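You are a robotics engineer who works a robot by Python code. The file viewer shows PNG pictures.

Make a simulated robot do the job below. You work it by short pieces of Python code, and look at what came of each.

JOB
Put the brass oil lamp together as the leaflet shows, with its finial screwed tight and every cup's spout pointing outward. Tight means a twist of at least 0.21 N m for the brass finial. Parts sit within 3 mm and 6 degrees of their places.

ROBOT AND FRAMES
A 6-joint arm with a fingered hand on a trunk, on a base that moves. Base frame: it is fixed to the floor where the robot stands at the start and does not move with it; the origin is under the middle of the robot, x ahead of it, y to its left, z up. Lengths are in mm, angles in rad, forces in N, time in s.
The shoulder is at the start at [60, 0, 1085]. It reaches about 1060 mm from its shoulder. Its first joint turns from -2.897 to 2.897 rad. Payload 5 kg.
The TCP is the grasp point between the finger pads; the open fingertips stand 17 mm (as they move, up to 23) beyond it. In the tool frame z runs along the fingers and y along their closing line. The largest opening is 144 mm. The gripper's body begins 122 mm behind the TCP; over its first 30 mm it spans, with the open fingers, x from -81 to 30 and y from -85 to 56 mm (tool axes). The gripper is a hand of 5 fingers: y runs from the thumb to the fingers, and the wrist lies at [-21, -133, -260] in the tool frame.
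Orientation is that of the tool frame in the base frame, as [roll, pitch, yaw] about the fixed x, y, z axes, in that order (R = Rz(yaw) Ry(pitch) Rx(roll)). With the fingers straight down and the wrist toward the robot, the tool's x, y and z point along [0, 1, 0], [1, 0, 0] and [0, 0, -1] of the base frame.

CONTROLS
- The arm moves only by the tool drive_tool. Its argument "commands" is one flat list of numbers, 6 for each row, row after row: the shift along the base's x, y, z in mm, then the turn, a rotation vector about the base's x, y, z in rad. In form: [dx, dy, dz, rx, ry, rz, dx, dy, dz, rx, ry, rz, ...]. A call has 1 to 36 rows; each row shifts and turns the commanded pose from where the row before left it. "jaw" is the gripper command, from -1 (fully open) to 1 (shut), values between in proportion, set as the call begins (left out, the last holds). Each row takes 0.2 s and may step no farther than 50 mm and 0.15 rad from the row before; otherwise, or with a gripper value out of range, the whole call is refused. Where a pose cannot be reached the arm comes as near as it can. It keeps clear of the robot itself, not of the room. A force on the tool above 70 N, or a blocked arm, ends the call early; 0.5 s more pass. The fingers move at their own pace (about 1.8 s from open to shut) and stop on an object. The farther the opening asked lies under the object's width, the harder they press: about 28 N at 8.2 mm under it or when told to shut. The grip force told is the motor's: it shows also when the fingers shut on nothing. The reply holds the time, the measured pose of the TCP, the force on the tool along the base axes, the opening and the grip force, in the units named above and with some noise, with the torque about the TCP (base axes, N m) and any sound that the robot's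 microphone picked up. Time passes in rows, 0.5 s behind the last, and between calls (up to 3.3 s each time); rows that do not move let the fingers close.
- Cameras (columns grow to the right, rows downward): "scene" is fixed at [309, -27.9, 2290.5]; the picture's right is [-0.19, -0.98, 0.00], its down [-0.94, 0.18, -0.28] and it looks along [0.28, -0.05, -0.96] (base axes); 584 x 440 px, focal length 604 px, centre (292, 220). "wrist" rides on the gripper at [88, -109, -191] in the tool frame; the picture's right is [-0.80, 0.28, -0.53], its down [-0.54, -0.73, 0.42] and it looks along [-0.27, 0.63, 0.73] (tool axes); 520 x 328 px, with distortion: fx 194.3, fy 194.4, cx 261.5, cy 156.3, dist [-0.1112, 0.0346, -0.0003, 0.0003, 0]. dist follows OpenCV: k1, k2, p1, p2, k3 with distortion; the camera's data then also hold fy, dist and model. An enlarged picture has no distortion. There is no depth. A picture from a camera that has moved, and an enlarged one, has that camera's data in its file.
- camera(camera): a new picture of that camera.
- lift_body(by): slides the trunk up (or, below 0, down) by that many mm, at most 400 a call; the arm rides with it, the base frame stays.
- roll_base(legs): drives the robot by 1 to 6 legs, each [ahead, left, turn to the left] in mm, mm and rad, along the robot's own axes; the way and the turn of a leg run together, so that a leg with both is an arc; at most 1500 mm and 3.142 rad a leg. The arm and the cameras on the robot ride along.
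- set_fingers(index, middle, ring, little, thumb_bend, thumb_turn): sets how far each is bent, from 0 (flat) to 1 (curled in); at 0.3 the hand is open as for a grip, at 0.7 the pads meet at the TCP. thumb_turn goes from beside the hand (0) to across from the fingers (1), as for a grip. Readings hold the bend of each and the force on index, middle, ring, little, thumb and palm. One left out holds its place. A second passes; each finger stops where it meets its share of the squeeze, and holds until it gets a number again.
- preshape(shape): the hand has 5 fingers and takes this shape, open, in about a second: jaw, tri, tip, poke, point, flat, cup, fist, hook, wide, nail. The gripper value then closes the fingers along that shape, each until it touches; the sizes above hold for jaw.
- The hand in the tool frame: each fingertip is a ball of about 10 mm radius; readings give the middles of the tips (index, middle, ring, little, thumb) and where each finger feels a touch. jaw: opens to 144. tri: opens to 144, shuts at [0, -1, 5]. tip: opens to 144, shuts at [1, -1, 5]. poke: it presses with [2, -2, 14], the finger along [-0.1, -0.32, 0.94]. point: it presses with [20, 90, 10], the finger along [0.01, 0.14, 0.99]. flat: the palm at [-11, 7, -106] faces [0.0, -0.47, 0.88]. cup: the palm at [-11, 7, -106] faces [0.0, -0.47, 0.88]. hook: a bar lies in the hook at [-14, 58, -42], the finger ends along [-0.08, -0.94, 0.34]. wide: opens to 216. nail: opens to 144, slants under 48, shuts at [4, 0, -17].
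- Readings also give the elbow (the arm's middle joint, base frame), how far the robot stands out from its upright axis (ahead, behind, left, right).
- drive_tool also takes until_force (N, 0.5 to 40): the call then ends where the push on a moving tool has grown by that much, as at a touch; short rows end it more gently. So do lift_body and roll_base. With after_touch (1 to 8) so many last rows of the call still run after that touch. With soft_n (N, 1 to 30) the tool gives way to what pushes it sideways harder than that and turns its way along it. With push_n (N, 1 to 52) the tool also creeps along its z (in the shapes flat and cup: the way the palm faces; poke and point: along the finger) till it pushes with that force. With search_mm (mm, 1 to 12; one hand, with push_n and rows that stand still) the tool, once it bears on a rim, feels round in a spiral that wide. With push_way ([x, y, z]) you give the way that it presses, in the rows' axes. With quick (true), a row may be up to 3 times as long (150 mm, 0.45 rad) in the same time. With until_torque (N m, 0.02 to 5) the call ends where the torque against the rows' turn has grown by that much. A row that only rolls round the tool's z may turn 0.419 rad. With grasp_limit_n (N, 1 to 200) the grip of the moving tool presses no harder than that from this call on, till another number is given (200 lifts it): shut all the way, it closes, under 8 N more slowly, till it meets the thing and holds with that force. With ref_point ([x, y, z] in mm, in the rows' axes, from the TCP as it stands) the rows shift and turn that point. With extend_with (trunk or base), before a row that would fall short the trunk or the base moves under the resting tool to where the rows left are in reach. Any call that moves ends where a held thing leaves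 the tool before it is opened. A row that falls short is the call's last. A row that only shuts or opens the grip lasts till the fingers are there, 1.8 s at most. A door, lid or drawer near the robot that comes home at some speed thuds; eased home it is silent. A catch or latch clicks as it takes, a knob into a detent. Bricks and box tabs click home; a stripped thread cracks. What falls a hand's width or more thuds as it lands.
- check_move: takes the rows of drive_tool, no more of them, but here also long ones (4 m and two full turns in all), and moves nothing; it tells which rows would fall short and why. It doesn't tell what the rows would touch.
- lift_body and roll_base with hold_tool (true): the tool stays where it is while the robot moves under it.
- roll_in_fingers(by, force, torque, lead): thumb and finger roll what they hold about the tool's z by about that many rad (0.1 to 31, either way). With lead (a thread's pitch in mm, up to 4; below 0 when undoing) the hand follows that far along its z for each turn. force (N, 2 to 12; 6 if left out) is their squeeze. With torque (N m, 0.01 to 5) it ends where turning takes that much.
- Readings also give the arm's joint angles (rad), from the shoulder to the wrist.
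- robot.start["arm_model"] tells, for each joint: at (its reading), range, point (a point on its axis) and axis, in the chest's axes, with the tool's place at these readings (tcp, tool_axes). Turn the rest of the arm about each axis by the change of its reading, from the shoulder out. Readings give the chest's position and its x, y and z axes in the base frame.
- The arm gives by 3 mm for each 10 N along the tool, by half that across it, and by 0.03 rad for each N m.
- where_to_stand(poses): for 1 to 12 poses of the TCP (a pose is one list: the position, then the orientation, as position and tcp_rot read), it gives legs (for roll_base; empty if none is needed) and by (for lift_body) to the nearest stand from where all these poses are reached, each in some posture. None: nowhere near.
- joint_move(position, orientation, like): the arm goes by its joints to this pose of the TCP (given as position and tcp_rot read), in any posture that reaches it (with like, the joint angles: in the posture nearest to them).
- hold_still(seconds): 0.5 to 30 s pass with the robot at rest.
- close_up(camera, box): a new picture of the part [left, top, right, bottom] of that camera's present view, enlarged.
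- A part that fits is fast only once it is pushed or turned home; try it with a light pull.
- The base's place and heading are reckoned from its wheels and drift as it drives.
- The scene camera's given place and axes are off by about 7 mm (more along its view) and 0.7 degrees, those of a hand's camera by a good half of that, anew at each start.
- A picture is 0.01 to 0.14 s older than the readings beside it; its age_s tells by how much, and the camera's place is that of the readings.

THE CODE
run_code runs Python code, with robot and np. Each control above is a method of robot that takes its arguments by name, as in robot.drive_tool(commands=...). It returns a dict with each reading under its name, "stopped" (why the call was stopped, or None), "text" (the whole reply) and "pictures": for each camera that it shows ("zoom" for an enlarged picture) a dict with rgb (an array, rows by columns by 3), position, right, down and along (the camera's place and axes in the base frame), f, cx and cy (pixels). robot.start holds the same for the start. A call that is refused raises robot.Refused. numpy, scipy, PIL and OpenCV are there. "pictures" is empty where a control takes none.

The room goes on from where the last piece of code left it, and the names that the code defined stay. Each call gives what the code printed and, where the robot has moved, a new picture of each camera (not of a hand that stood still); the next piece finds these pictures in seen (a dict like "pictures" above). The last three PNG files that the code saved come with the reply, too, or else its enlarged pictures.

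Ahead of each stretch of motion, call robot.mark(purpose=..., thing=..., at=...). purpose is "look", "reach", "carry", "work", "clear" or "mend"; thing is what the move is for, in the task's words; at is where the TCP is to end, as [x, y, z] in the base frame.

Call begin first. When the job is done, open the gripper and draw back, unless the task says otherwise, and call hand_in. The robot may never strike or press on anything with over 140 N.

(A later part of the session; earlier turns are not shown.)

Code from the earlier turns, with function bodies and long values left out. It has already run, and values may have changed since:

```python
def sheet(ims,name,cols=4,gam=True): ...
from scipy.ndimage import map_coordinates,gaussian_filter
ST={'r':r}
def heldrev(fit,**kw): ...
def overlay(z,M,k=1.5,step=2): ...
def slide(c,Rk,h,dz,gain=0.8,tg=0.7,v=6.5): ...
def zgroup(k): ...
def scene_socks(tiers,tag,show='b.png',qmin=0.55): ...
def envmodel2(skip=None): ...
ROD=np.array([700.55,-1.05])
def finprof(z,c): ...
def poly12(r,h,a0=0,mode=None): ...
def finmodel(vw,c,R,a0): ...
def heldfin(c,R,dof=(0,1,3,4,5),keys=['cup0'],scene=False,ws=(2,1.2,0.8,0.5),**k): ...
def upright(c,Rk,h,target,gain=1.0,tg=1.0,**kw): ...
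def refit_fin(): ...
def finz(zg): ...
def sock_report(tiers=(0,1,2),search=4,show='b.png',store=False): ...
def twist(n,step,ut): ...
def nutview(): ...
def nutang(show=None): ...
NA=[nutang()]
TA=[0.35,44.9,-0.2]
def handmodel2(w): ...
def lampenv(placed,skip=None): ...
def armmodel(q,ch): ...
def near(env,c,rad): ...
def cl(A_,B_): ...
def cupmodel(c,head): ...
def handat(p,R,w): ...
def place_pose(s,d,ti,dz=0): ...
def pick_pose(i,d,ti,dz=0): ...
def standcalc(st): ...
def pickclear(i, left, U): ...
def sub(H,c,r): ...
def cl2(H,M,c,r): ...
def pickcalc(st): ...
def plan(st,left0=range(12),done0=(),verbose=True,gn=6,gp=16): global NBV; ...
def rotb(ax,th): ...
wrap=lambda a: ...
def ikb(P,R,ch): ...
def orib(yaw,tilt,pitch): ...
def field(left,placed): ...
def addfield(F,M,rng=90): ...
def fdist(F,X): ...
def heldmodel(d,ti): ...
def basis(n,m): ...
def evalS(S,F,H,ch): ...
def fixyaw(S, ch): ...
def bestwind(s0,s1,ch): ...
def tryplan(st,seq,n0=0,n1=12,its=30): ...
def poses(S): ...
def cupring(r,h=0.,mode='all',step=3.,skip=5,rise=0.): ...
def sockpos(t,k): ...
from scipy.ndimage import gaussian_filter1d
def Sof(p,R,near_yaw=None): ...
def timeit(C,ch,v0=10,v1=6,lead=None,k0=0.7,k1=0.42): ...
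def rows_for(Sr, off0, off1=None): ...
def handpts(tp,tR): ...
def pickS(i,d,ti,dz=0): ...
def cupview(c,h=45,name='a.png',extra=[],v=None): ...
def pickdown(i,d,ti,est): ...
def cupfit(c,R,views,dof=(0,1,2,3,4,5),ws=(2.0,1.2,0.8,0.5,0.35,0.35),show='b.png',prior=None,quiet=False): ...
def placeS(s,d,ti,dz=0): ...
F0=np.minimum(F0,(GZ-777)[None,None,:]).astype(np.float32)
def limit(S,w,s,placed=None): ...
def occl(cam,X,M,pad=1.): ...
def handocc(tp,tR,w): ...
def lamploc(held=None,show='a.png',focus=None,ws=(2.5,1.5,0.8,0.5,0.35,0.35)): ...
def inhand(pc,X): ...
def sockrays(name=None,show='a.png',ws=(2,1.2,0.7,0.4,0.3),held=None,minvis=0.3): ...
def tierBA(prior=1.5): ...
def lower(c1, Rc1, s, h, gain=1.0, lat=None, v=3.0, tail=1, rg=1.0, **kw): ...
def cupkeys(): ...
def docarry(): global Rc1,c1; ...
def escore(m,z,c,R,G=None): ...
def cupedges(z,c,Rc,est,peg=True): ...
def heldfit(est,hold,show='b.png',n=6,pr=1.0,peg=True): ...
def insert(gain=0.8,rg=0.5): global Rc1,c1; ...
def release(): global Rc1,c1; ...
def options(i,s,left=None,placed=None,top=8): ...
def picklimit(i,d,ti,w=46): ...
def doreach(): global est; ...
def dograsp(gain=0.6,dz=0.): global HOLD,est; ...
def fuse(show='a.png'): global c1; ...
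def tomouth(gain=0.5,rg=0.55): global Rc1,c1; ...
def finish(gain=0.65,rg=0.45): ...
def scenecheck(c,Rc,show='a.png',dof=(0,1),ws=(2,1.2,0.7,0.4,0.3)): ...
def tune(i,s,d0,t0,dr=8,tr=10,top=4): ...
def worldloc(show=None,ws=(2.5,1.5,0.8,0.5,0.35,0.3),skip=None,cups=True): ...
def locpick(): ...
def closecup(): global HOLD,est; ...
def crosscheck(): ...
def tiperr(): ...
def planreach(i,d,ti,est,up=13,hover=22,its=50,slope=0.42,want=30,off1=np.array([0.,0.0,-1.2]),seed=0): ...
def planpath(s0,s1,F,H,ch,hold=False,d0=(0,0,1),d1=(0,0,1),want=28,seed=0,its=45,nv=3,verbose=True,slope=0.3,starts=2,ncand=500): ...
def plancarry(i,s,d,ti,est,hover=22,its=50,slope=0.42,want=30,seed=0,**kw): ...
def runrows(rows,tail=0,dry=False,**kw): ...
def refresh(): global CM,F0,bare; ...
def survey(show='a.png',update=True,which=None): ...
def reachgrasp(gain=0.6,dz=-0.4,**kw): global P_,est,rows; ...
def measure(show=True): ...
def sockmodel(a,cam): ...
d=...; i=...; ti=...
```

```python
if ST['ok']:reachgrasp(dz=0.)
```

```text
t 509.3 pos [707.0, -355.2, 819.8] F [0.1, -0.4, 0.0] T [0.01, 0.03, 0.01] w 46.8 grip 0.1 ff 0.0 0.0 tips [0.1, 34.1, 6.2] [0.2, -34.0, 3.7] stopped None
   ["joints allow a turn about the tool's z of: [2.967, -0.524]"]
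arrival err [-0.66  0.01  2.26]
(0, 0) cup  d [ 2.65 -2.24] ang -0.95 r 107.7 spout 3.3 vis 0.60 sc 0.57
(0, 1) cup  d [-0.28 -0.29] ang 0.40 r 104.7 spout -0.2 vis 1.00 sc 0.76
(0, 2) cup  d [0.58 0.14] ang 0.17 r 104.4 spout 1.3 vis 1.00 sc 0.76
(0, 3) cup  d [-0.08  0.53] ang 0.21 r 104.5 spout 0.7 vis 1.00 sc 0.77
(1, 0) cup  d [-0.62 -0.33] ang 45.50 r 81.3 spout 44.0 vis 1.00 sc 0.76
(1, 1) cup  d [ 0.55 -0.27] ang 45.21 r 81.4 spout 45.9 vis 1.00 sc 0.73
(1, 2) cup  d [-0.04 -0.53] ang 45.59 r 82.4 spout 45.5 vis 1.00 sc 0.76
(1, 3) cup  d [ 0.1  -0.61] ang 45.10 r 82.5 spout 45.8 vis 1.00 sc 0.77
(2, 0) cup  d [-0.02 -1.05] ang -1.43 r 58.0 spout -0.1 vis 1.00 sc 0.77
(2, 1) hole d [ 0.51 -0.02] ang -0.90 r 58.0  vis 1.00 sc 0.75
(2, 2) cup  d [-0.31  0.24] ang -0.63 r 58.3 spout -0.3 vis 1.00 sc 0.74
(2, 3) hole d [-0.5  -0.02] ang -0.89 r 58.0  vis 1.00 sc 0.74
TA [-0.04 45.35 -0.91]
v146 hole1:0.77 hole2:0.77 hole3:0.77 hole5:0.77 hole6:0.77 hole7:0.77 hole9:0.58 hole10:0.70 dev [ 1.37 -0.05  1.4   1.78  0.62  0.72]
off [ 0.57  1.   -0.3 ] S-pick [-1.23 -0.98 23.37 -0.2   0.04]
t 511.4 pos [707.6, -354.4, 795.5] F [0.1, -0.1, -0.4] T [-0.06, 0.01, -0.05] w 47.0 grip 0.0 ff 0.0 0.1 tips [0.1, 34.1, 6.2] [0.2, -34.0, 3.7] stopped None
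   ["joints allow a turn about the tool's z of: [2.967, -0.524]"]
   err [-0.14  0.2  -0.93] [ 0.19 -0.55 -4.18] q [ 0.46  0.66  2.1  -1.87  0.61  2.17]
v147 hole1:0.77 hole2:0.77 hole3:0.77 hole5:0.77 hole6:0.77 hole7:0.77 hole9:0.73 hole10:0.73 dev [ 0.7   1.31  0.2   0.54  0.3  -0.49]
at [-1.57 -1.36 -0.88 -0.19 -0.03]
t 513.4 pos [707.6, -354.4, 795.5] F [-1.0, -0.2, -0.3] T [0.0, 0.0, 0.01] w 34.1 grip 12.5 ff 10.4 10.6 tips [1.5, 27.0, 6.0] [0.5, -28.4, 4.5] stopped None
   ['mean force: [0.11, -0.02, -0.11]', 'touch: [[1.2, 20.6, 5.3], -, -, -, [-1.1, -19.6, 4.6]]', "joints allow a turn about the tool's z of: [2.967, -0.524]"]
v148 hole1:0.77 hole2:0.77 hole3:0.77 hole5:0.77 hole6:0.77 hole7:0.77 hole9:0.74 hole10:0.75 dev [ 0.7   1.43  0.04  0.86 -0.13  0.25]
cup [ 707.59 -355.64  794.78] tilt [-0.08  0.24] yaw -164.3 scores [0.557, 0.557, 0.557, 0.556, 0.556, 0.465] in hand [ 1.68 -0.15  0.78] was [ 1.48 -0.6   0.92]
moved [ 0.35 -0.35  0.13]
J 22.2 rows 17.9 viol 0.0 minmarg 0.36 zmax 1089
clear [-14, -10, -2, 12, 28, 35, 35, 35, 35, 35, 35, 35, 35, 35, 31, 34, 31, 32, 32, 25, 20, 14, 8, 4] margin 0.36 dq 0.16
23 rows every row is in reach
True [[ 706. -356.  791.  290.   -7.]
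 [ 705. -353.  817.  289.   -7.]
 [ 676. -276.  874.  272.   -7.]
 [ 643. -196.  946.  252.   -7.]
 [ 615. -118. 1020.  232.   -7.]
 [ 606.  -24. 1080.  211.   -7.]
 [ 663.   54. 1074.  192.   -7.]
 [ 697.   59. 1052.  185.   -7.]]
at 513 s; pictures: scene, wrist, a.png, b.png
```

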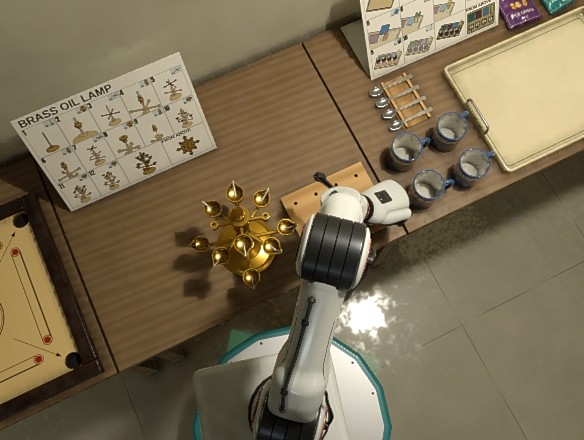

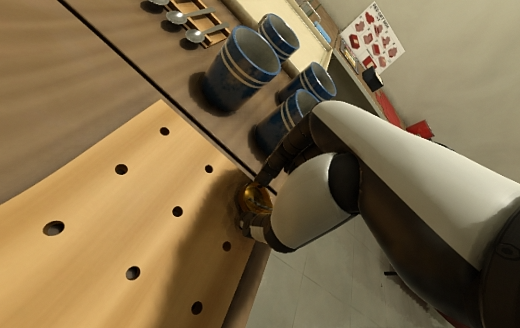

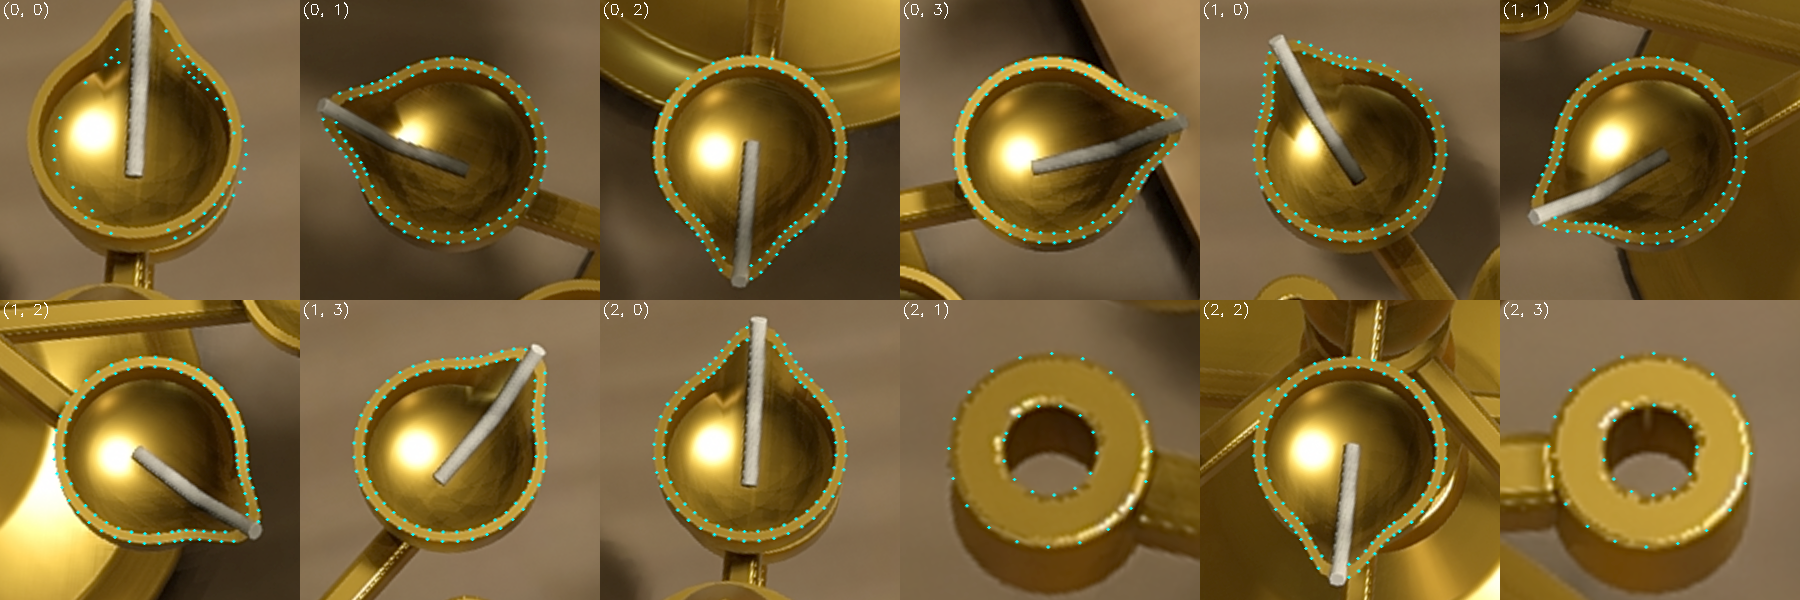

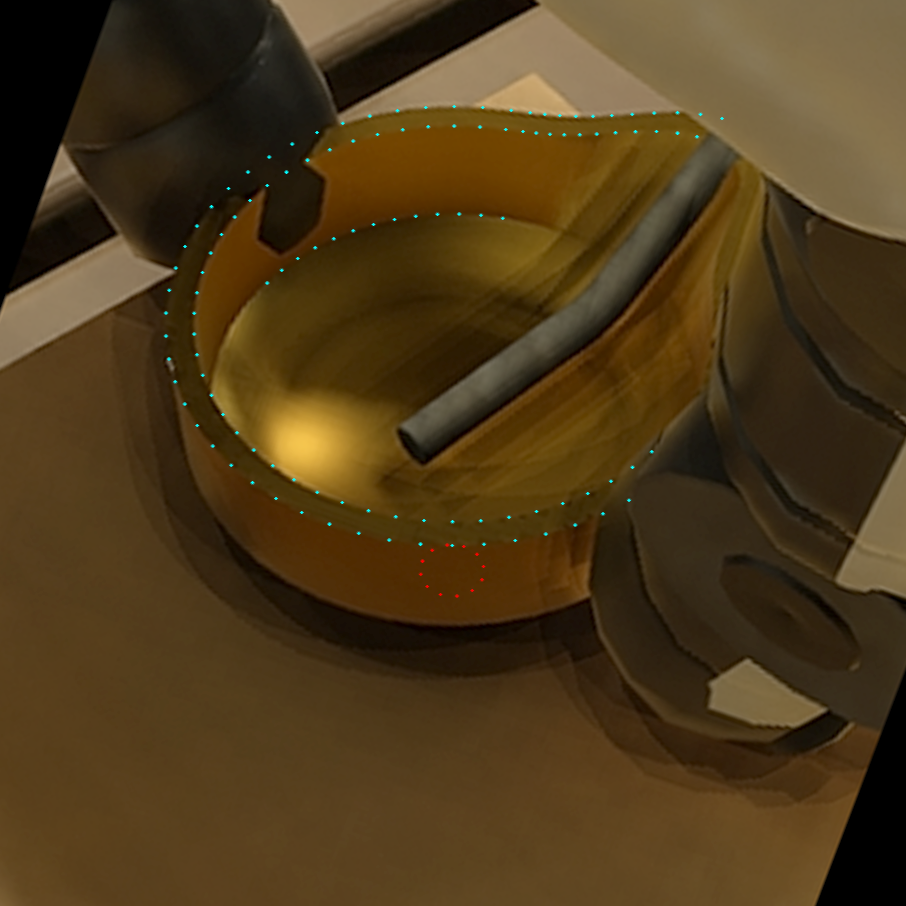

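```python
BIAS=np.eye(3)
if ST['ok']:docarry();fuse('c.png');crosscheck()
```

```text
t 519.2 pos [703.7, 61.5, 1047.9] F [0.5, -0.5, -0.4] T [0.04, 0.02, -0.02] w 35.4 grip 12.3 ff 10.5 10.6 tips [1.5, 27.0, 6.0] [0.5, -28.4, 4.5] stopped None
   ['mean force: [0.2, 0.02, -0.39]', 'touch: [[1.2, 20.0, 5.3], -, -, -, [0.3, -19.9, 4.4]]', "joints allow a turn about the tool's z of: [0.698, -2.793]"]
arrival err [0.72 1.   0.98] [ 218.9  -26.4 1165.7]
v149 [(2, 1), (2, 3)] dev [ 0.7   0.54  0.09 -1.37 -0.11  0.16]
cup [ 701.7    60.01 1047.43] tilt [-0.24 -0.56] yaw 88.8 scores [0.63, 0.63, 0.63, 0.629, 0.629, 0.629] in hand [2.05 0.31 0.57] was [ 1.68 -0.15  0.78]
off [ 1.79 -0.48 -0.34] tip-socket [ 0.07  3.27 10.23] rim-socket [-0.07  2.96 41.23] spout err -0.3
scene: hidden
v150 hole0:0.77 hole4:0.77 hole5:0.77 cup8:0.76 hole9:0.77 (2, 1):0.49 (2, 3):0.60 dev [ 0.81  1.16 -0.04  0.84 -0.23  1.2 ]
world - lamp tool estimate [ 0.08  0.09 -0.  ]
at 519 s; pictures: scene, wrist, a.png, b.png
```

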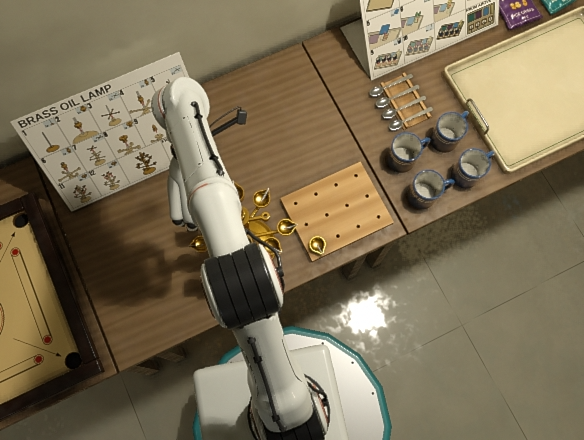

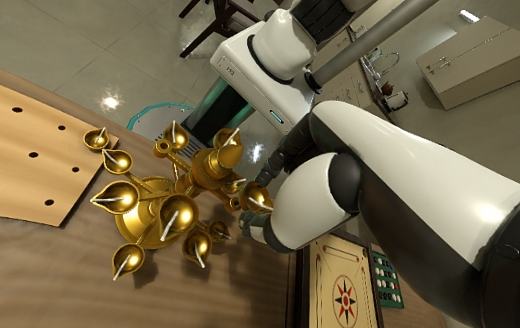

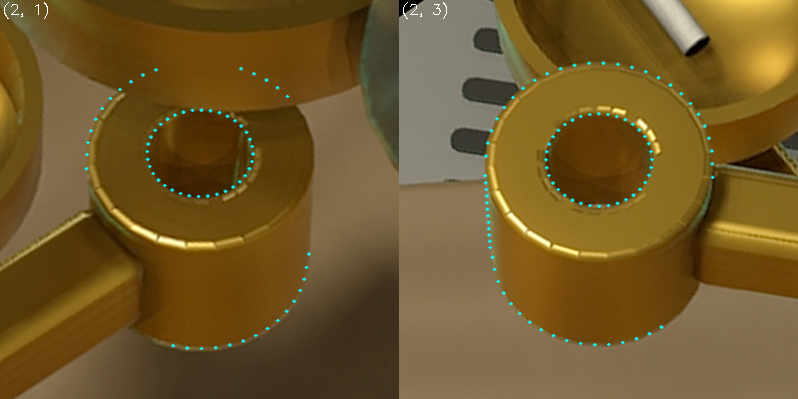

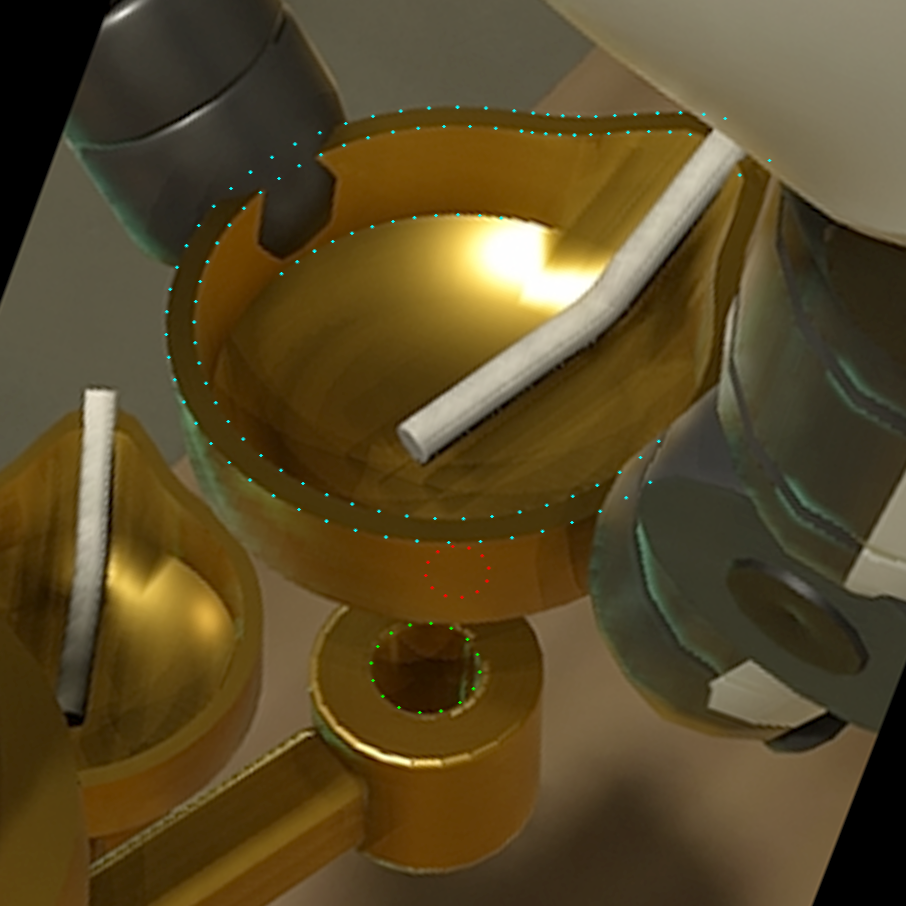

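```python
tomouth(0.65)
if not ST['r']['stopped'] and tiperr()<1.5 and finish():
    N=11;i,s=8,(2,3);d,ti=tune(i,s,84,-38,dr=12,tr=9)
    rows,P_=planreach(i,d,ti,ST['est']);print(ST['ok'],np.round(ST['Sr'][::3]))
```

```text
t 520.4 pos [702.7, 58.1, 1040.0] F [0.1, 0.5, -0.2] T [0.01, 0.0, 0.0] w 35.4 grip 11.9 ff 10.6 10.6 tips [1.5, 27.0, 6.0] [0.5, -28.4, 4.5] stopped None
   ['touch: [[1.1, 19.2, 5.0], -, -, -, [0.7, -20.4, 4.0]]', "joints allow a turn about the tool's z of: [0.698, -2.793]"]
v151 [(2, 1), (2, 3)] dev [ 0.49 -0.27  0.32  0.26 -0.04  0.16]
cup [ 701.2    57.18 1038.25] tilt [0.03 0.16] yaw 88.9 scores [0.62, 0.619, 0.618, 0.618, 0.618, 0.617] in hand [2.04 0.27 0.55] was [1.86 0.08 0.67]
off [ 1.33 -1.05  0.97] tip-socket [-0.58  0.05  1.05] rim-socket [-0.56  0.13 32.05] spout err -0.2
scene: hidden
t 522.4 pos [703.7, 57.4, 1024.1] F [-0.6, 0.2, 0.7] T [-0.02, 0.0, -0.03] w 35.8 grip 11.4 ff 10.9 10.7 tips [1.5, 27.0, 6.0] [0.5, -28.4, 4.5] stopped stopped in row 6: the force on the tool changed by as much as was asked; the commanded pose now lies on the row's line, as far along as the tool got
   ['touch: [[1.0, 20.0, 5.0], -, -, -, [0.3, -19.2, 3.6]]', "joints allow a turn about the tool's z of: [0.698, -2.793]", "stopped in row 6: the force on the tool changed by as much as was asked; the commanded pose now lies on the row's line, as far along as the tool got"]
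v152 [(2, 3)] dev [-0.19  0.26  0.5  -0.53 -0.12 -0.2 ]
cup [ 703.35   57.53 1024.34] tilt [-0.12 -0.1 ] yaw 88.7 scores [0.61, 0.61, 0.609, 0.609, 0.609, 0.519] in hand [2.13 0.41 0.52] was [1.95 0.18 0.61]
off [ 0.05 -2.21 -0.99] tip-socket [  1.65   0.54 -12.86] rim-socket [ 1.58  0.48 18.14] spout err -0.4
t 524.1 pos [704.5, 57.5, 1023.9] F [0.6, -0.6, 0.1] T [0.05, 0.01, 0.02] w 43.9 grip 0.1 ff 0.0 0.1 tips [1.1, 32.9, 6.2] [-0.6, -33.9, 4.9] stopped None
   ['mean force: [0.1, -0.22, 0.16]', "joints allow a turn about the tool's z of: [0.698, -2.793]"]
v153 [(2, 3)] dev [-0.15  0.39  0.33 -0.64 -0.16 -0.42]
cup [ 702.77   57.55 1023.21] tilt [ 0.14 -0.  ] yaw 88.7 scores [0.681, 0.681, 0.681, 0.681, 0.681, 0.681] in hand [ 1.87  0.56 -0.02] was [2.04 0.29 0.56]
off [ 1.29 -1.95  0.51] tip-socket [  0.92   0.51 -13.99] rim-socket [ 1.    0.51 17.01] spout err -0.4
8 (2, 3) [(1.66, 87, -41, 30, 31.6, 27.7, 0.51, 0.48), (1.65, 90, -44, 30, 34.9, 28.9, 0.47, 0.48), (1.646, 90, -41, 30, 31.3, 29.1, 0.47, 0.51), (1.578, 84, -41, 30, 31.9, 26.5, 0.54, 0.45)]
J 17.8 rows 14.2 viol 0.2 minmarg 0.47 zmax 1126
clear [2, 2, 6, 21, 35, 30, 32, 35, 35, 35, 35, 34, 33, 35, 31, 35, 30, 21, 16, 13] margin 0.47 dq 0.13
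19 rows every row is in reach
True [[ 703.   60. 1018. -176.   -7.]
 [ 705.   56. 1054. -178.   -8.]
 [ 697.  -12. 1124. -197.  -16.]
 [ 670. -100. 1045. -214.  -26.]
 [ 660. -152.  946. -233.  -35.]
 [ 662. -177.  854. -249.  -40.]
 [ 662. -181.  818. -253.  -41.]]
at 524 s; pictures: scene, wrist, b.png
```

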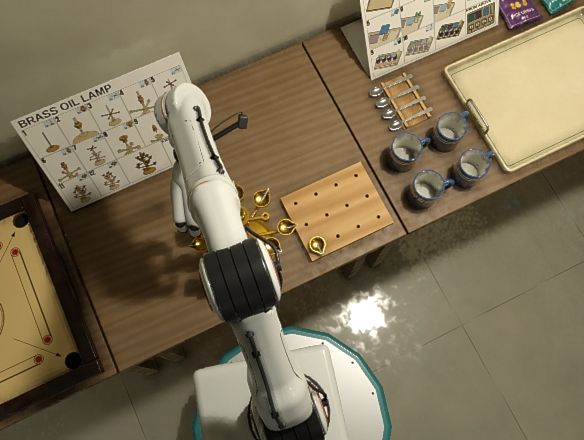

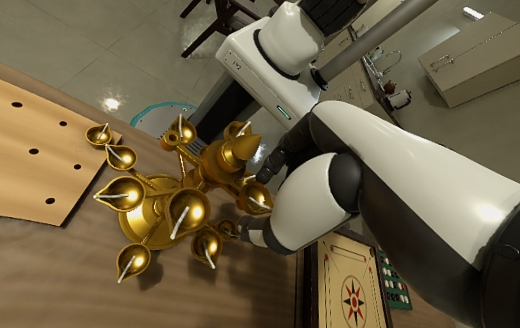

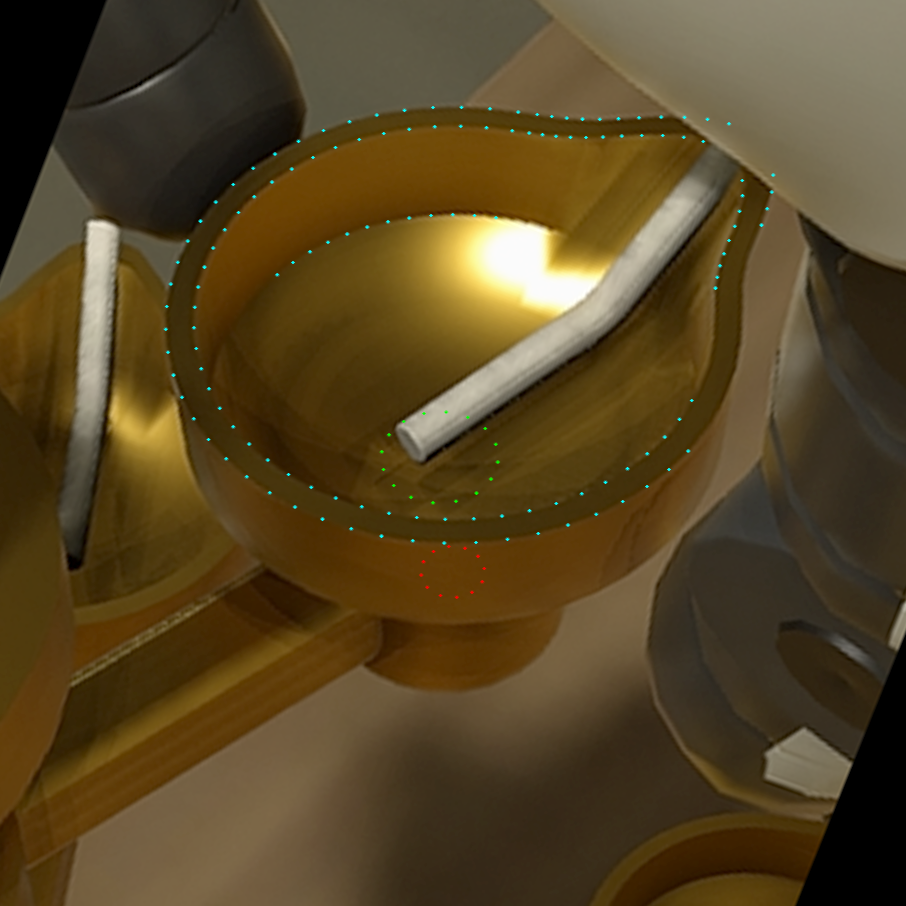

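```python
F0keep=F0.copy();addfield(F0,(np.array([[*ROD,1092.]]),np.array([24.])))
rows,P_=planreach(i,d,ti,ST['est'],its=60);print(ST['ok'],np.round(ST['Sr'][::2]));F0=F0keep
if ST['ok']:reachgrasp(0.7,dz=0.)
```

```text
J 18.5 rows 14.7 viol 0.0 minmarg 0.38 zmax 1099
clear [2, 2, 7, 17, 31, 33, 30, 35, 31, 35, 35, 35, 32, 32, 35, 35, 27, 20, 16, 13] margin 0.38 dq 0.14
19 rows every row is in reach
True [[ 703.   60. 1018. -176.   -7.]
 [ 703.   60. 1035. -176.   -7.]
 [ 664.   77. 1077. -182.  -10.]
 [ 603.   47. 1098. -195.  -15.]
 [ 585.  -21. 1061. -208.  -20.]
 [ 590.  -78. 1002. -220.  -25.]
 [ 608. -126.  937. -233.  -31.]
 [ 638. -162.  872. -245.  -37.]
 [ 656. -176.  836. -251.  -40.]
 [ 662. -181.  818. -252.  -41.]]
t 529.1 pos [658.9, -180.7, 815.3] F [0.5, -1.1, 0.7] T [-0.03, 0.01, -0.02] w 43.9 grip 0.1 ff 0.1 0.0 tips [1.1, 32.9, 6.2] [-0.6, -33.9, 4.9] stopped None
   ["joints allow a turn about the tool's z of: [2.094, -1.745]"]
arrival err [-0.48  1.09 -1.13]
(0, 0) cup  d [2.94 1.24] ang 0.90 r 107.9 spout 1.3 vis 0.63 sc 0.57
(0, 1) cup  d [-0.25 -0.32] ang 0.39 r 104.7 spout -0.3 vis 1.00 sc 0.75
(0, 2) cup  d [0.61 0.17] ang 0.16 r 104.4 spout 1.3 vis 1.00 sc 0.76
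(0, 3) cup  d [-0.11  0.53] ang 0.19 r 104.5 spout 0.7 vis 1.00 sc 0.77
(1, 0) cup  d [-0.65 -0.35] ang 45.50 r 81.3 spout 43.9 vis 0.96 sc 0.66
(1, 1) cup  d [ 0.57 -0.25] ang 45.19 r 81.4 spout 46.0 vis 1.00 sc 0.72
(1, 2) cup  d [-0.02 -0.48] ang 45.57 r 82.4 spout 45.5 vis 1.00 sc 0.76
(1, 3) cup  d [ 0.09 -0.62] ang 45.09 r 82.5 spout 45.7 vis 1.00 sc 0.77
(2, 0) cup  d [-0.02 -1.08] ang -1.98 r 58.0 spout -0.6 vis 1.00 sc 0.77
(2, 1) cup  d [1.02 0.26] ang -1.91 r 58.3 spout -1.5 vis 1.00 sc 0.74
(2, 2) cup  d [-0.27  0.25] ang -1.16 r 58.3 spout -0.7 vis 1.00 sc 0.75
(2, 3) hole d [-0.48  0.02] ang -1.38 r 58.0  vis 1.00 sc 0.74
TA [ 0.41 45.34 -1.5 ]
v154 hole1:0.77 hole5:0.77 hole6:0.77 cup8:0.65 hole9:0.77 hole10:0.77 (0, 2):0.46 dev [ 0.57  1.17  0.66  1.52 -0.86  0.92]
off [-0.52 -0.13 -1.35] S-pick [ 0.03  1.24 21.01  0.16  0.07]
t 530.7 pos [658.6, -181.9, 795.4] F [0.6, -0.3, -0.3] T [0.0, -0.01, 0.0] w 43.9 grip 0.0 ff 0.0 0.0 tips [1.1, 32.9, 6.2] [-0.6, -33.9, 4.9] stopped None
   ["joints allow a turn about the tool's z of: [2.094, -1.745]"]
   err [-0.27 -0.35  1.12] [-8.2  -4.34 -0.01] q [0.88 0.79 2.07 0.59 1.28 2.11]
v155 hole1:0.77 hole5:0.77 hole9:0.77 hole10:0.77 dev [ 0.9   1.86  1.53 -0.3   0.8   1.59]
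at [-0.27  0.1   1.25  0.14 -0.11]
t 532.7 pos [658.7, -181.9, 795.4] F [-0.2, -0.3, -0.3] T [-0.01, 0.02, -0.01] w 34.4 grip 12.0 ff 11.6 11.7 tips [0.5, 27.4, 5.9] [0.0, -28.2, 4.3] stopped None
   ['mean force: [-0.11, -0.09, -0.03]', 'touch: [[0.3, 20.4, 4.5], -, -, -, [-0.1, -19.6, 3.9]]', "joints allow a turn about the tool's z of: [2.094, -1.745]"]
v156 hole1:0.77 hole5:0.77 hole9:0.77 hole10:0.77 dev [ 1.04  1.73  1.51 -0.91  0.43  1.42]
cup [ 661.97 -180.25  795.05] tilt [0.14 0.05] yaw -165.7 scores [0.597, 0.594, 0.593, 0.58, 0.554, 0.513] in hand [-1.06  0.45  3.46] was [-1.   -0.35  3.92]
moved [-0.49  0.68  0.4 ]
J 13.3 rows 11.2 viol 0.0 minmarg 0.39 zmax 1053
clear [-12, -8, 1, 18, 35, 32, 34, 35, 35, 35, 35, 35, 33, 24, 19, 14, 10, 6] margin 0.40 dq 0.14
17 rows every row is in reach
True [[ 662. -181.  793.  108.  -41.]
 [ 662. -180.  823.  109.  -41.]
 [ 666. -166.  908.  129.  -41.]
 [ 671. -132.  984.  152.  -41.]
 [ 675.  -91. 1048.  172.  -41.]
 [ 695.  -64. 1052.  180.  -41.]]
at 533 s; pictures: scene, wrist, a.png, b.png
```

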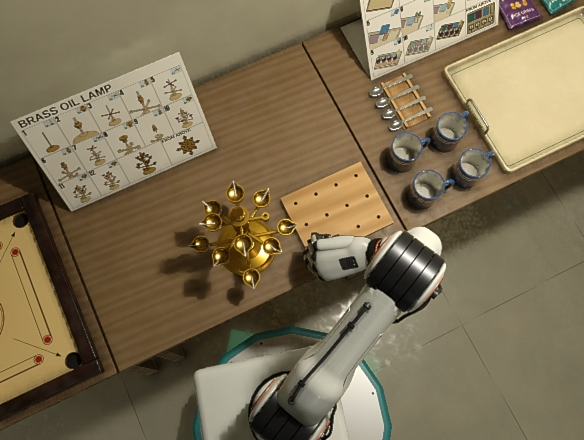

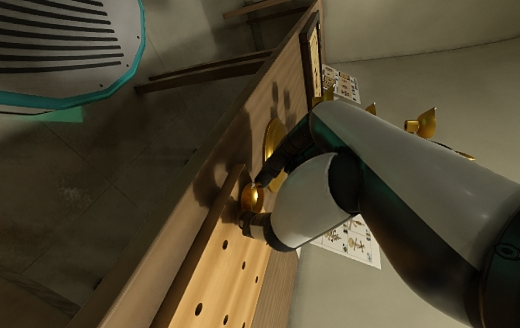

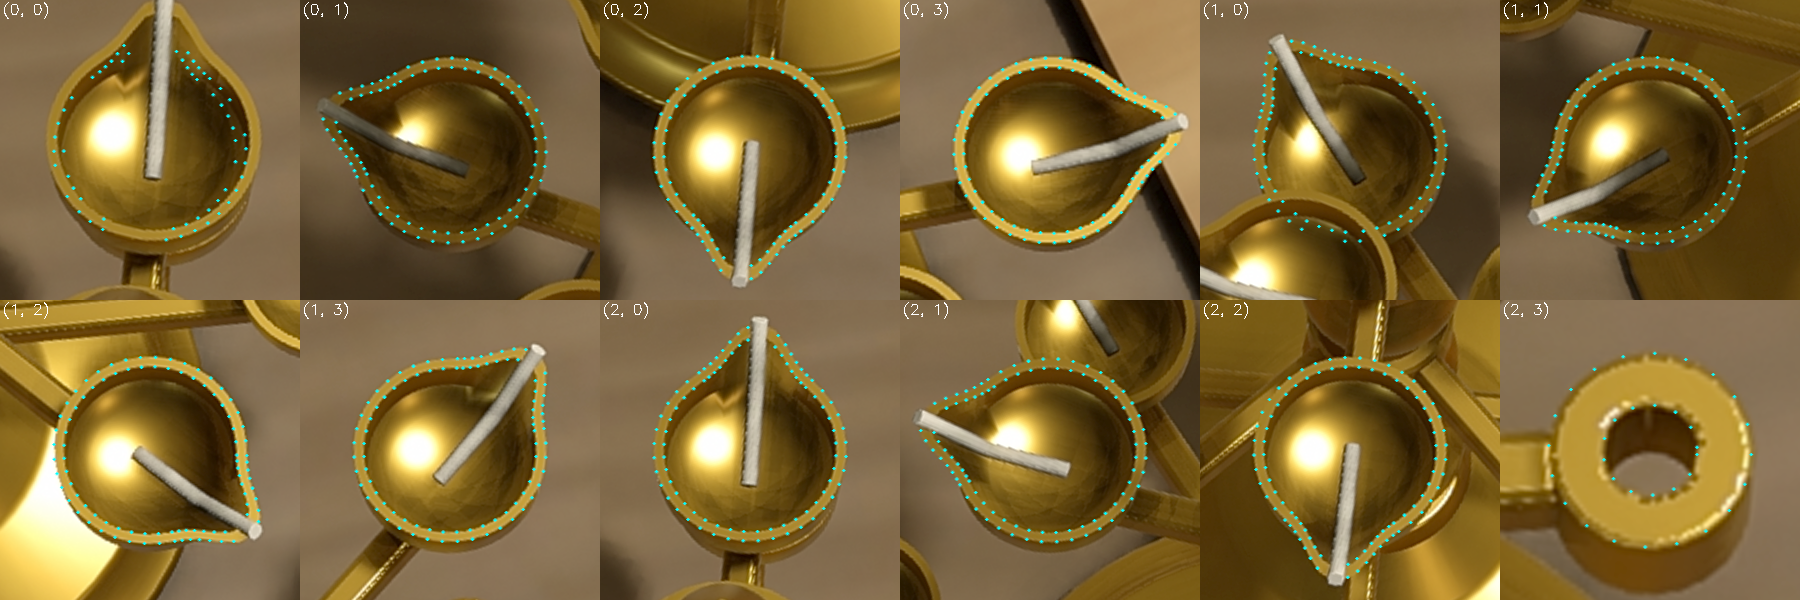

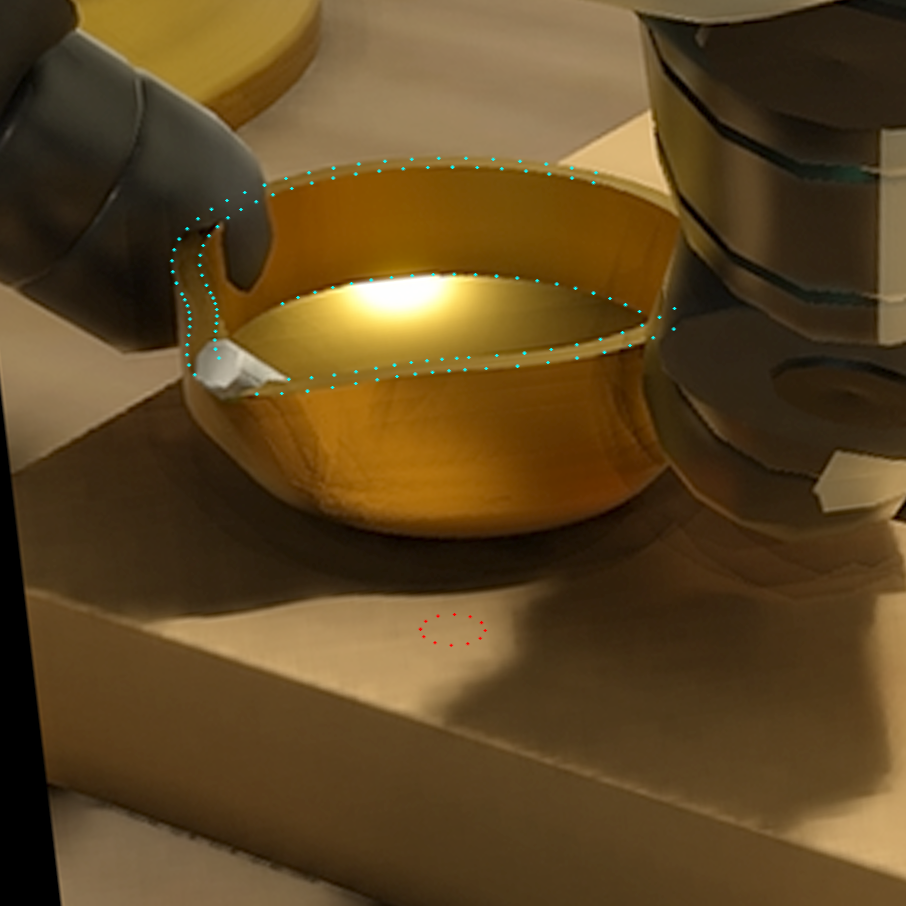

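```python
print(type(NA),len(NA))
im=nutang()
def rotdiff(a,b,r0=9,r1=17):
    n=a.shape[0];c=(n-1)/2;th=np.radians(np.arange(0,360,0.25));rr=np.arange(r0,r1,0.1)/0.06
    def pol(x):
        x=gaussian_filter(x.astype(float).sum(-1),2);P_=map_coordinates(x,[c-np.outer(np.cos(th),rr),c-np.outer(np.sin(th),rr)],order=1);G=np.abs(np.gradient(P_,axis=1));return G-gaussian_filter1d(G,60,axis=0,mode='wrap')
    A_,B_=pol(a),pol(b);ks=np.arange(-80,81);sc=[(np.roll(A_,k,0)*B_).sum() for k in ks];return ks[int(np.argmax(sc))]*0.25
keys=list(NA.keys()) if isinstance(NA,dict) else list(range(len(NA)))
for k in keys:print(k,rotdiff(NA[k],im))
sheet([NA[k] for k in keys][-2:]+[im],'a.png',3)
```

```text
<class 'list'> 2
0 2.25
1 0.0
at 533 s; pictures: a.png
```

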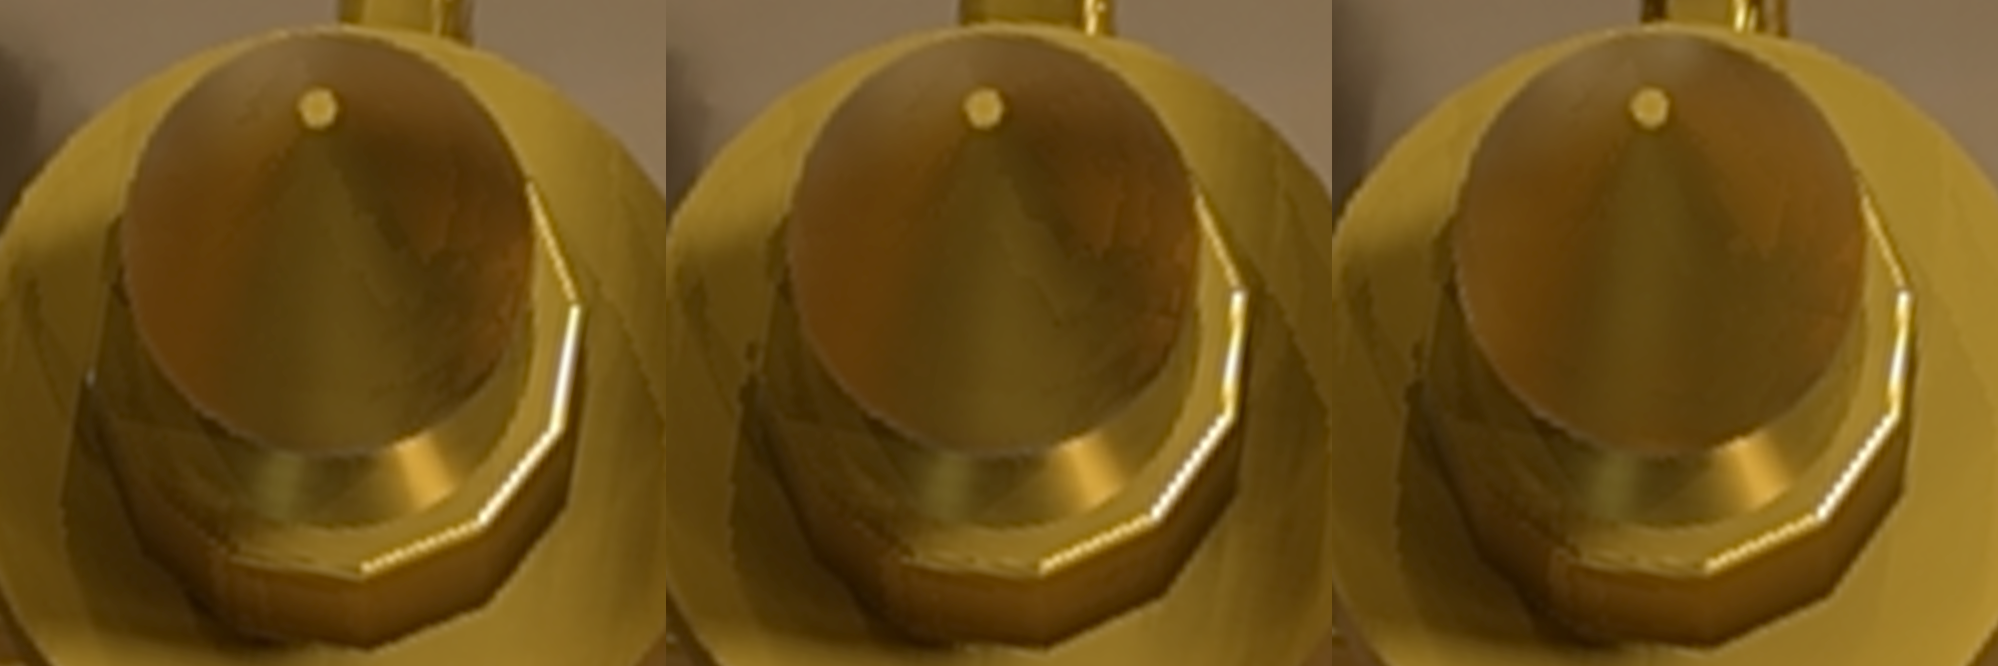

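```python
TA[2]=-1.4;refresh()
if ST['ok']:docarry();fuse('c.png');crosscheck()
```

```text
t 537.3 pos [700.0, -60.9, 1046.5] F [0.2, -1.0, -1.1] T [0.0, -0.05, 0.0] w 34.6 grip 12.3 ff 11.6 11.5 tips [0.5, 27.4, 5.9] [-1.5, -29.3, 4.3] stopped None
   ['mean force: [-0.08, -0.14, -0.75]', 'touch: [[-0.2, 21.2, 4.2], -, -, -, [-1.2, -18.8, 3.4]]', "joints allow a turn about the tool's z of: [1.571, -4.363]"]
arrival err [ 0.57  1.34 -0.05] [ 217.1  -27.4 1166. ]
v157 [(0, 0), (0, 1), (0, 2), (0, 3), (1, 0), (1, 2), (1, 3), (2, 0), (2, 2), (2, 3)] dev [ 0.61  2.52 -0.93  4.67 -0.77 -0.87]
cup [ 698.58  -57.08 1045.42] tilt [-0.4  -0.03] yaw -90.0 scores [0.577, 0.577, 0.544, 0.509, 0.507, 0.502] in hand [-1.61  0.47  3.1 ] was [-1.06  0.45  3.46]
off [ 0.81 -0.58 -0.19] tip-socket [-0.63  1.87  8.22] rim-socket [-0.84  1.85 39.22] spout err 1.4
scene - wrist [ 0.   -0.33  0.  ] visible 0.32 score 0.57
fused tip-socket [-0.56  1.63  8.22]
v158 hole4:0.77 hole8:0.77 (0, 0):0.50 (0, 1):0.44 (0, 2):0.27 (1, 0):0.33 (1, 2):0.45 (1, 3):0.54 (2, 0):0.43 (2, 2):0.31 (2, 3):0.62 dev [ 0.57  2.32 -1.07  3.46  0.46  1.22]
world - lamp tool estimate [ 0.15 -0.05  0.21]
at 537 s; pictures: scene, wrist, a.png, b.png, c.png
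```

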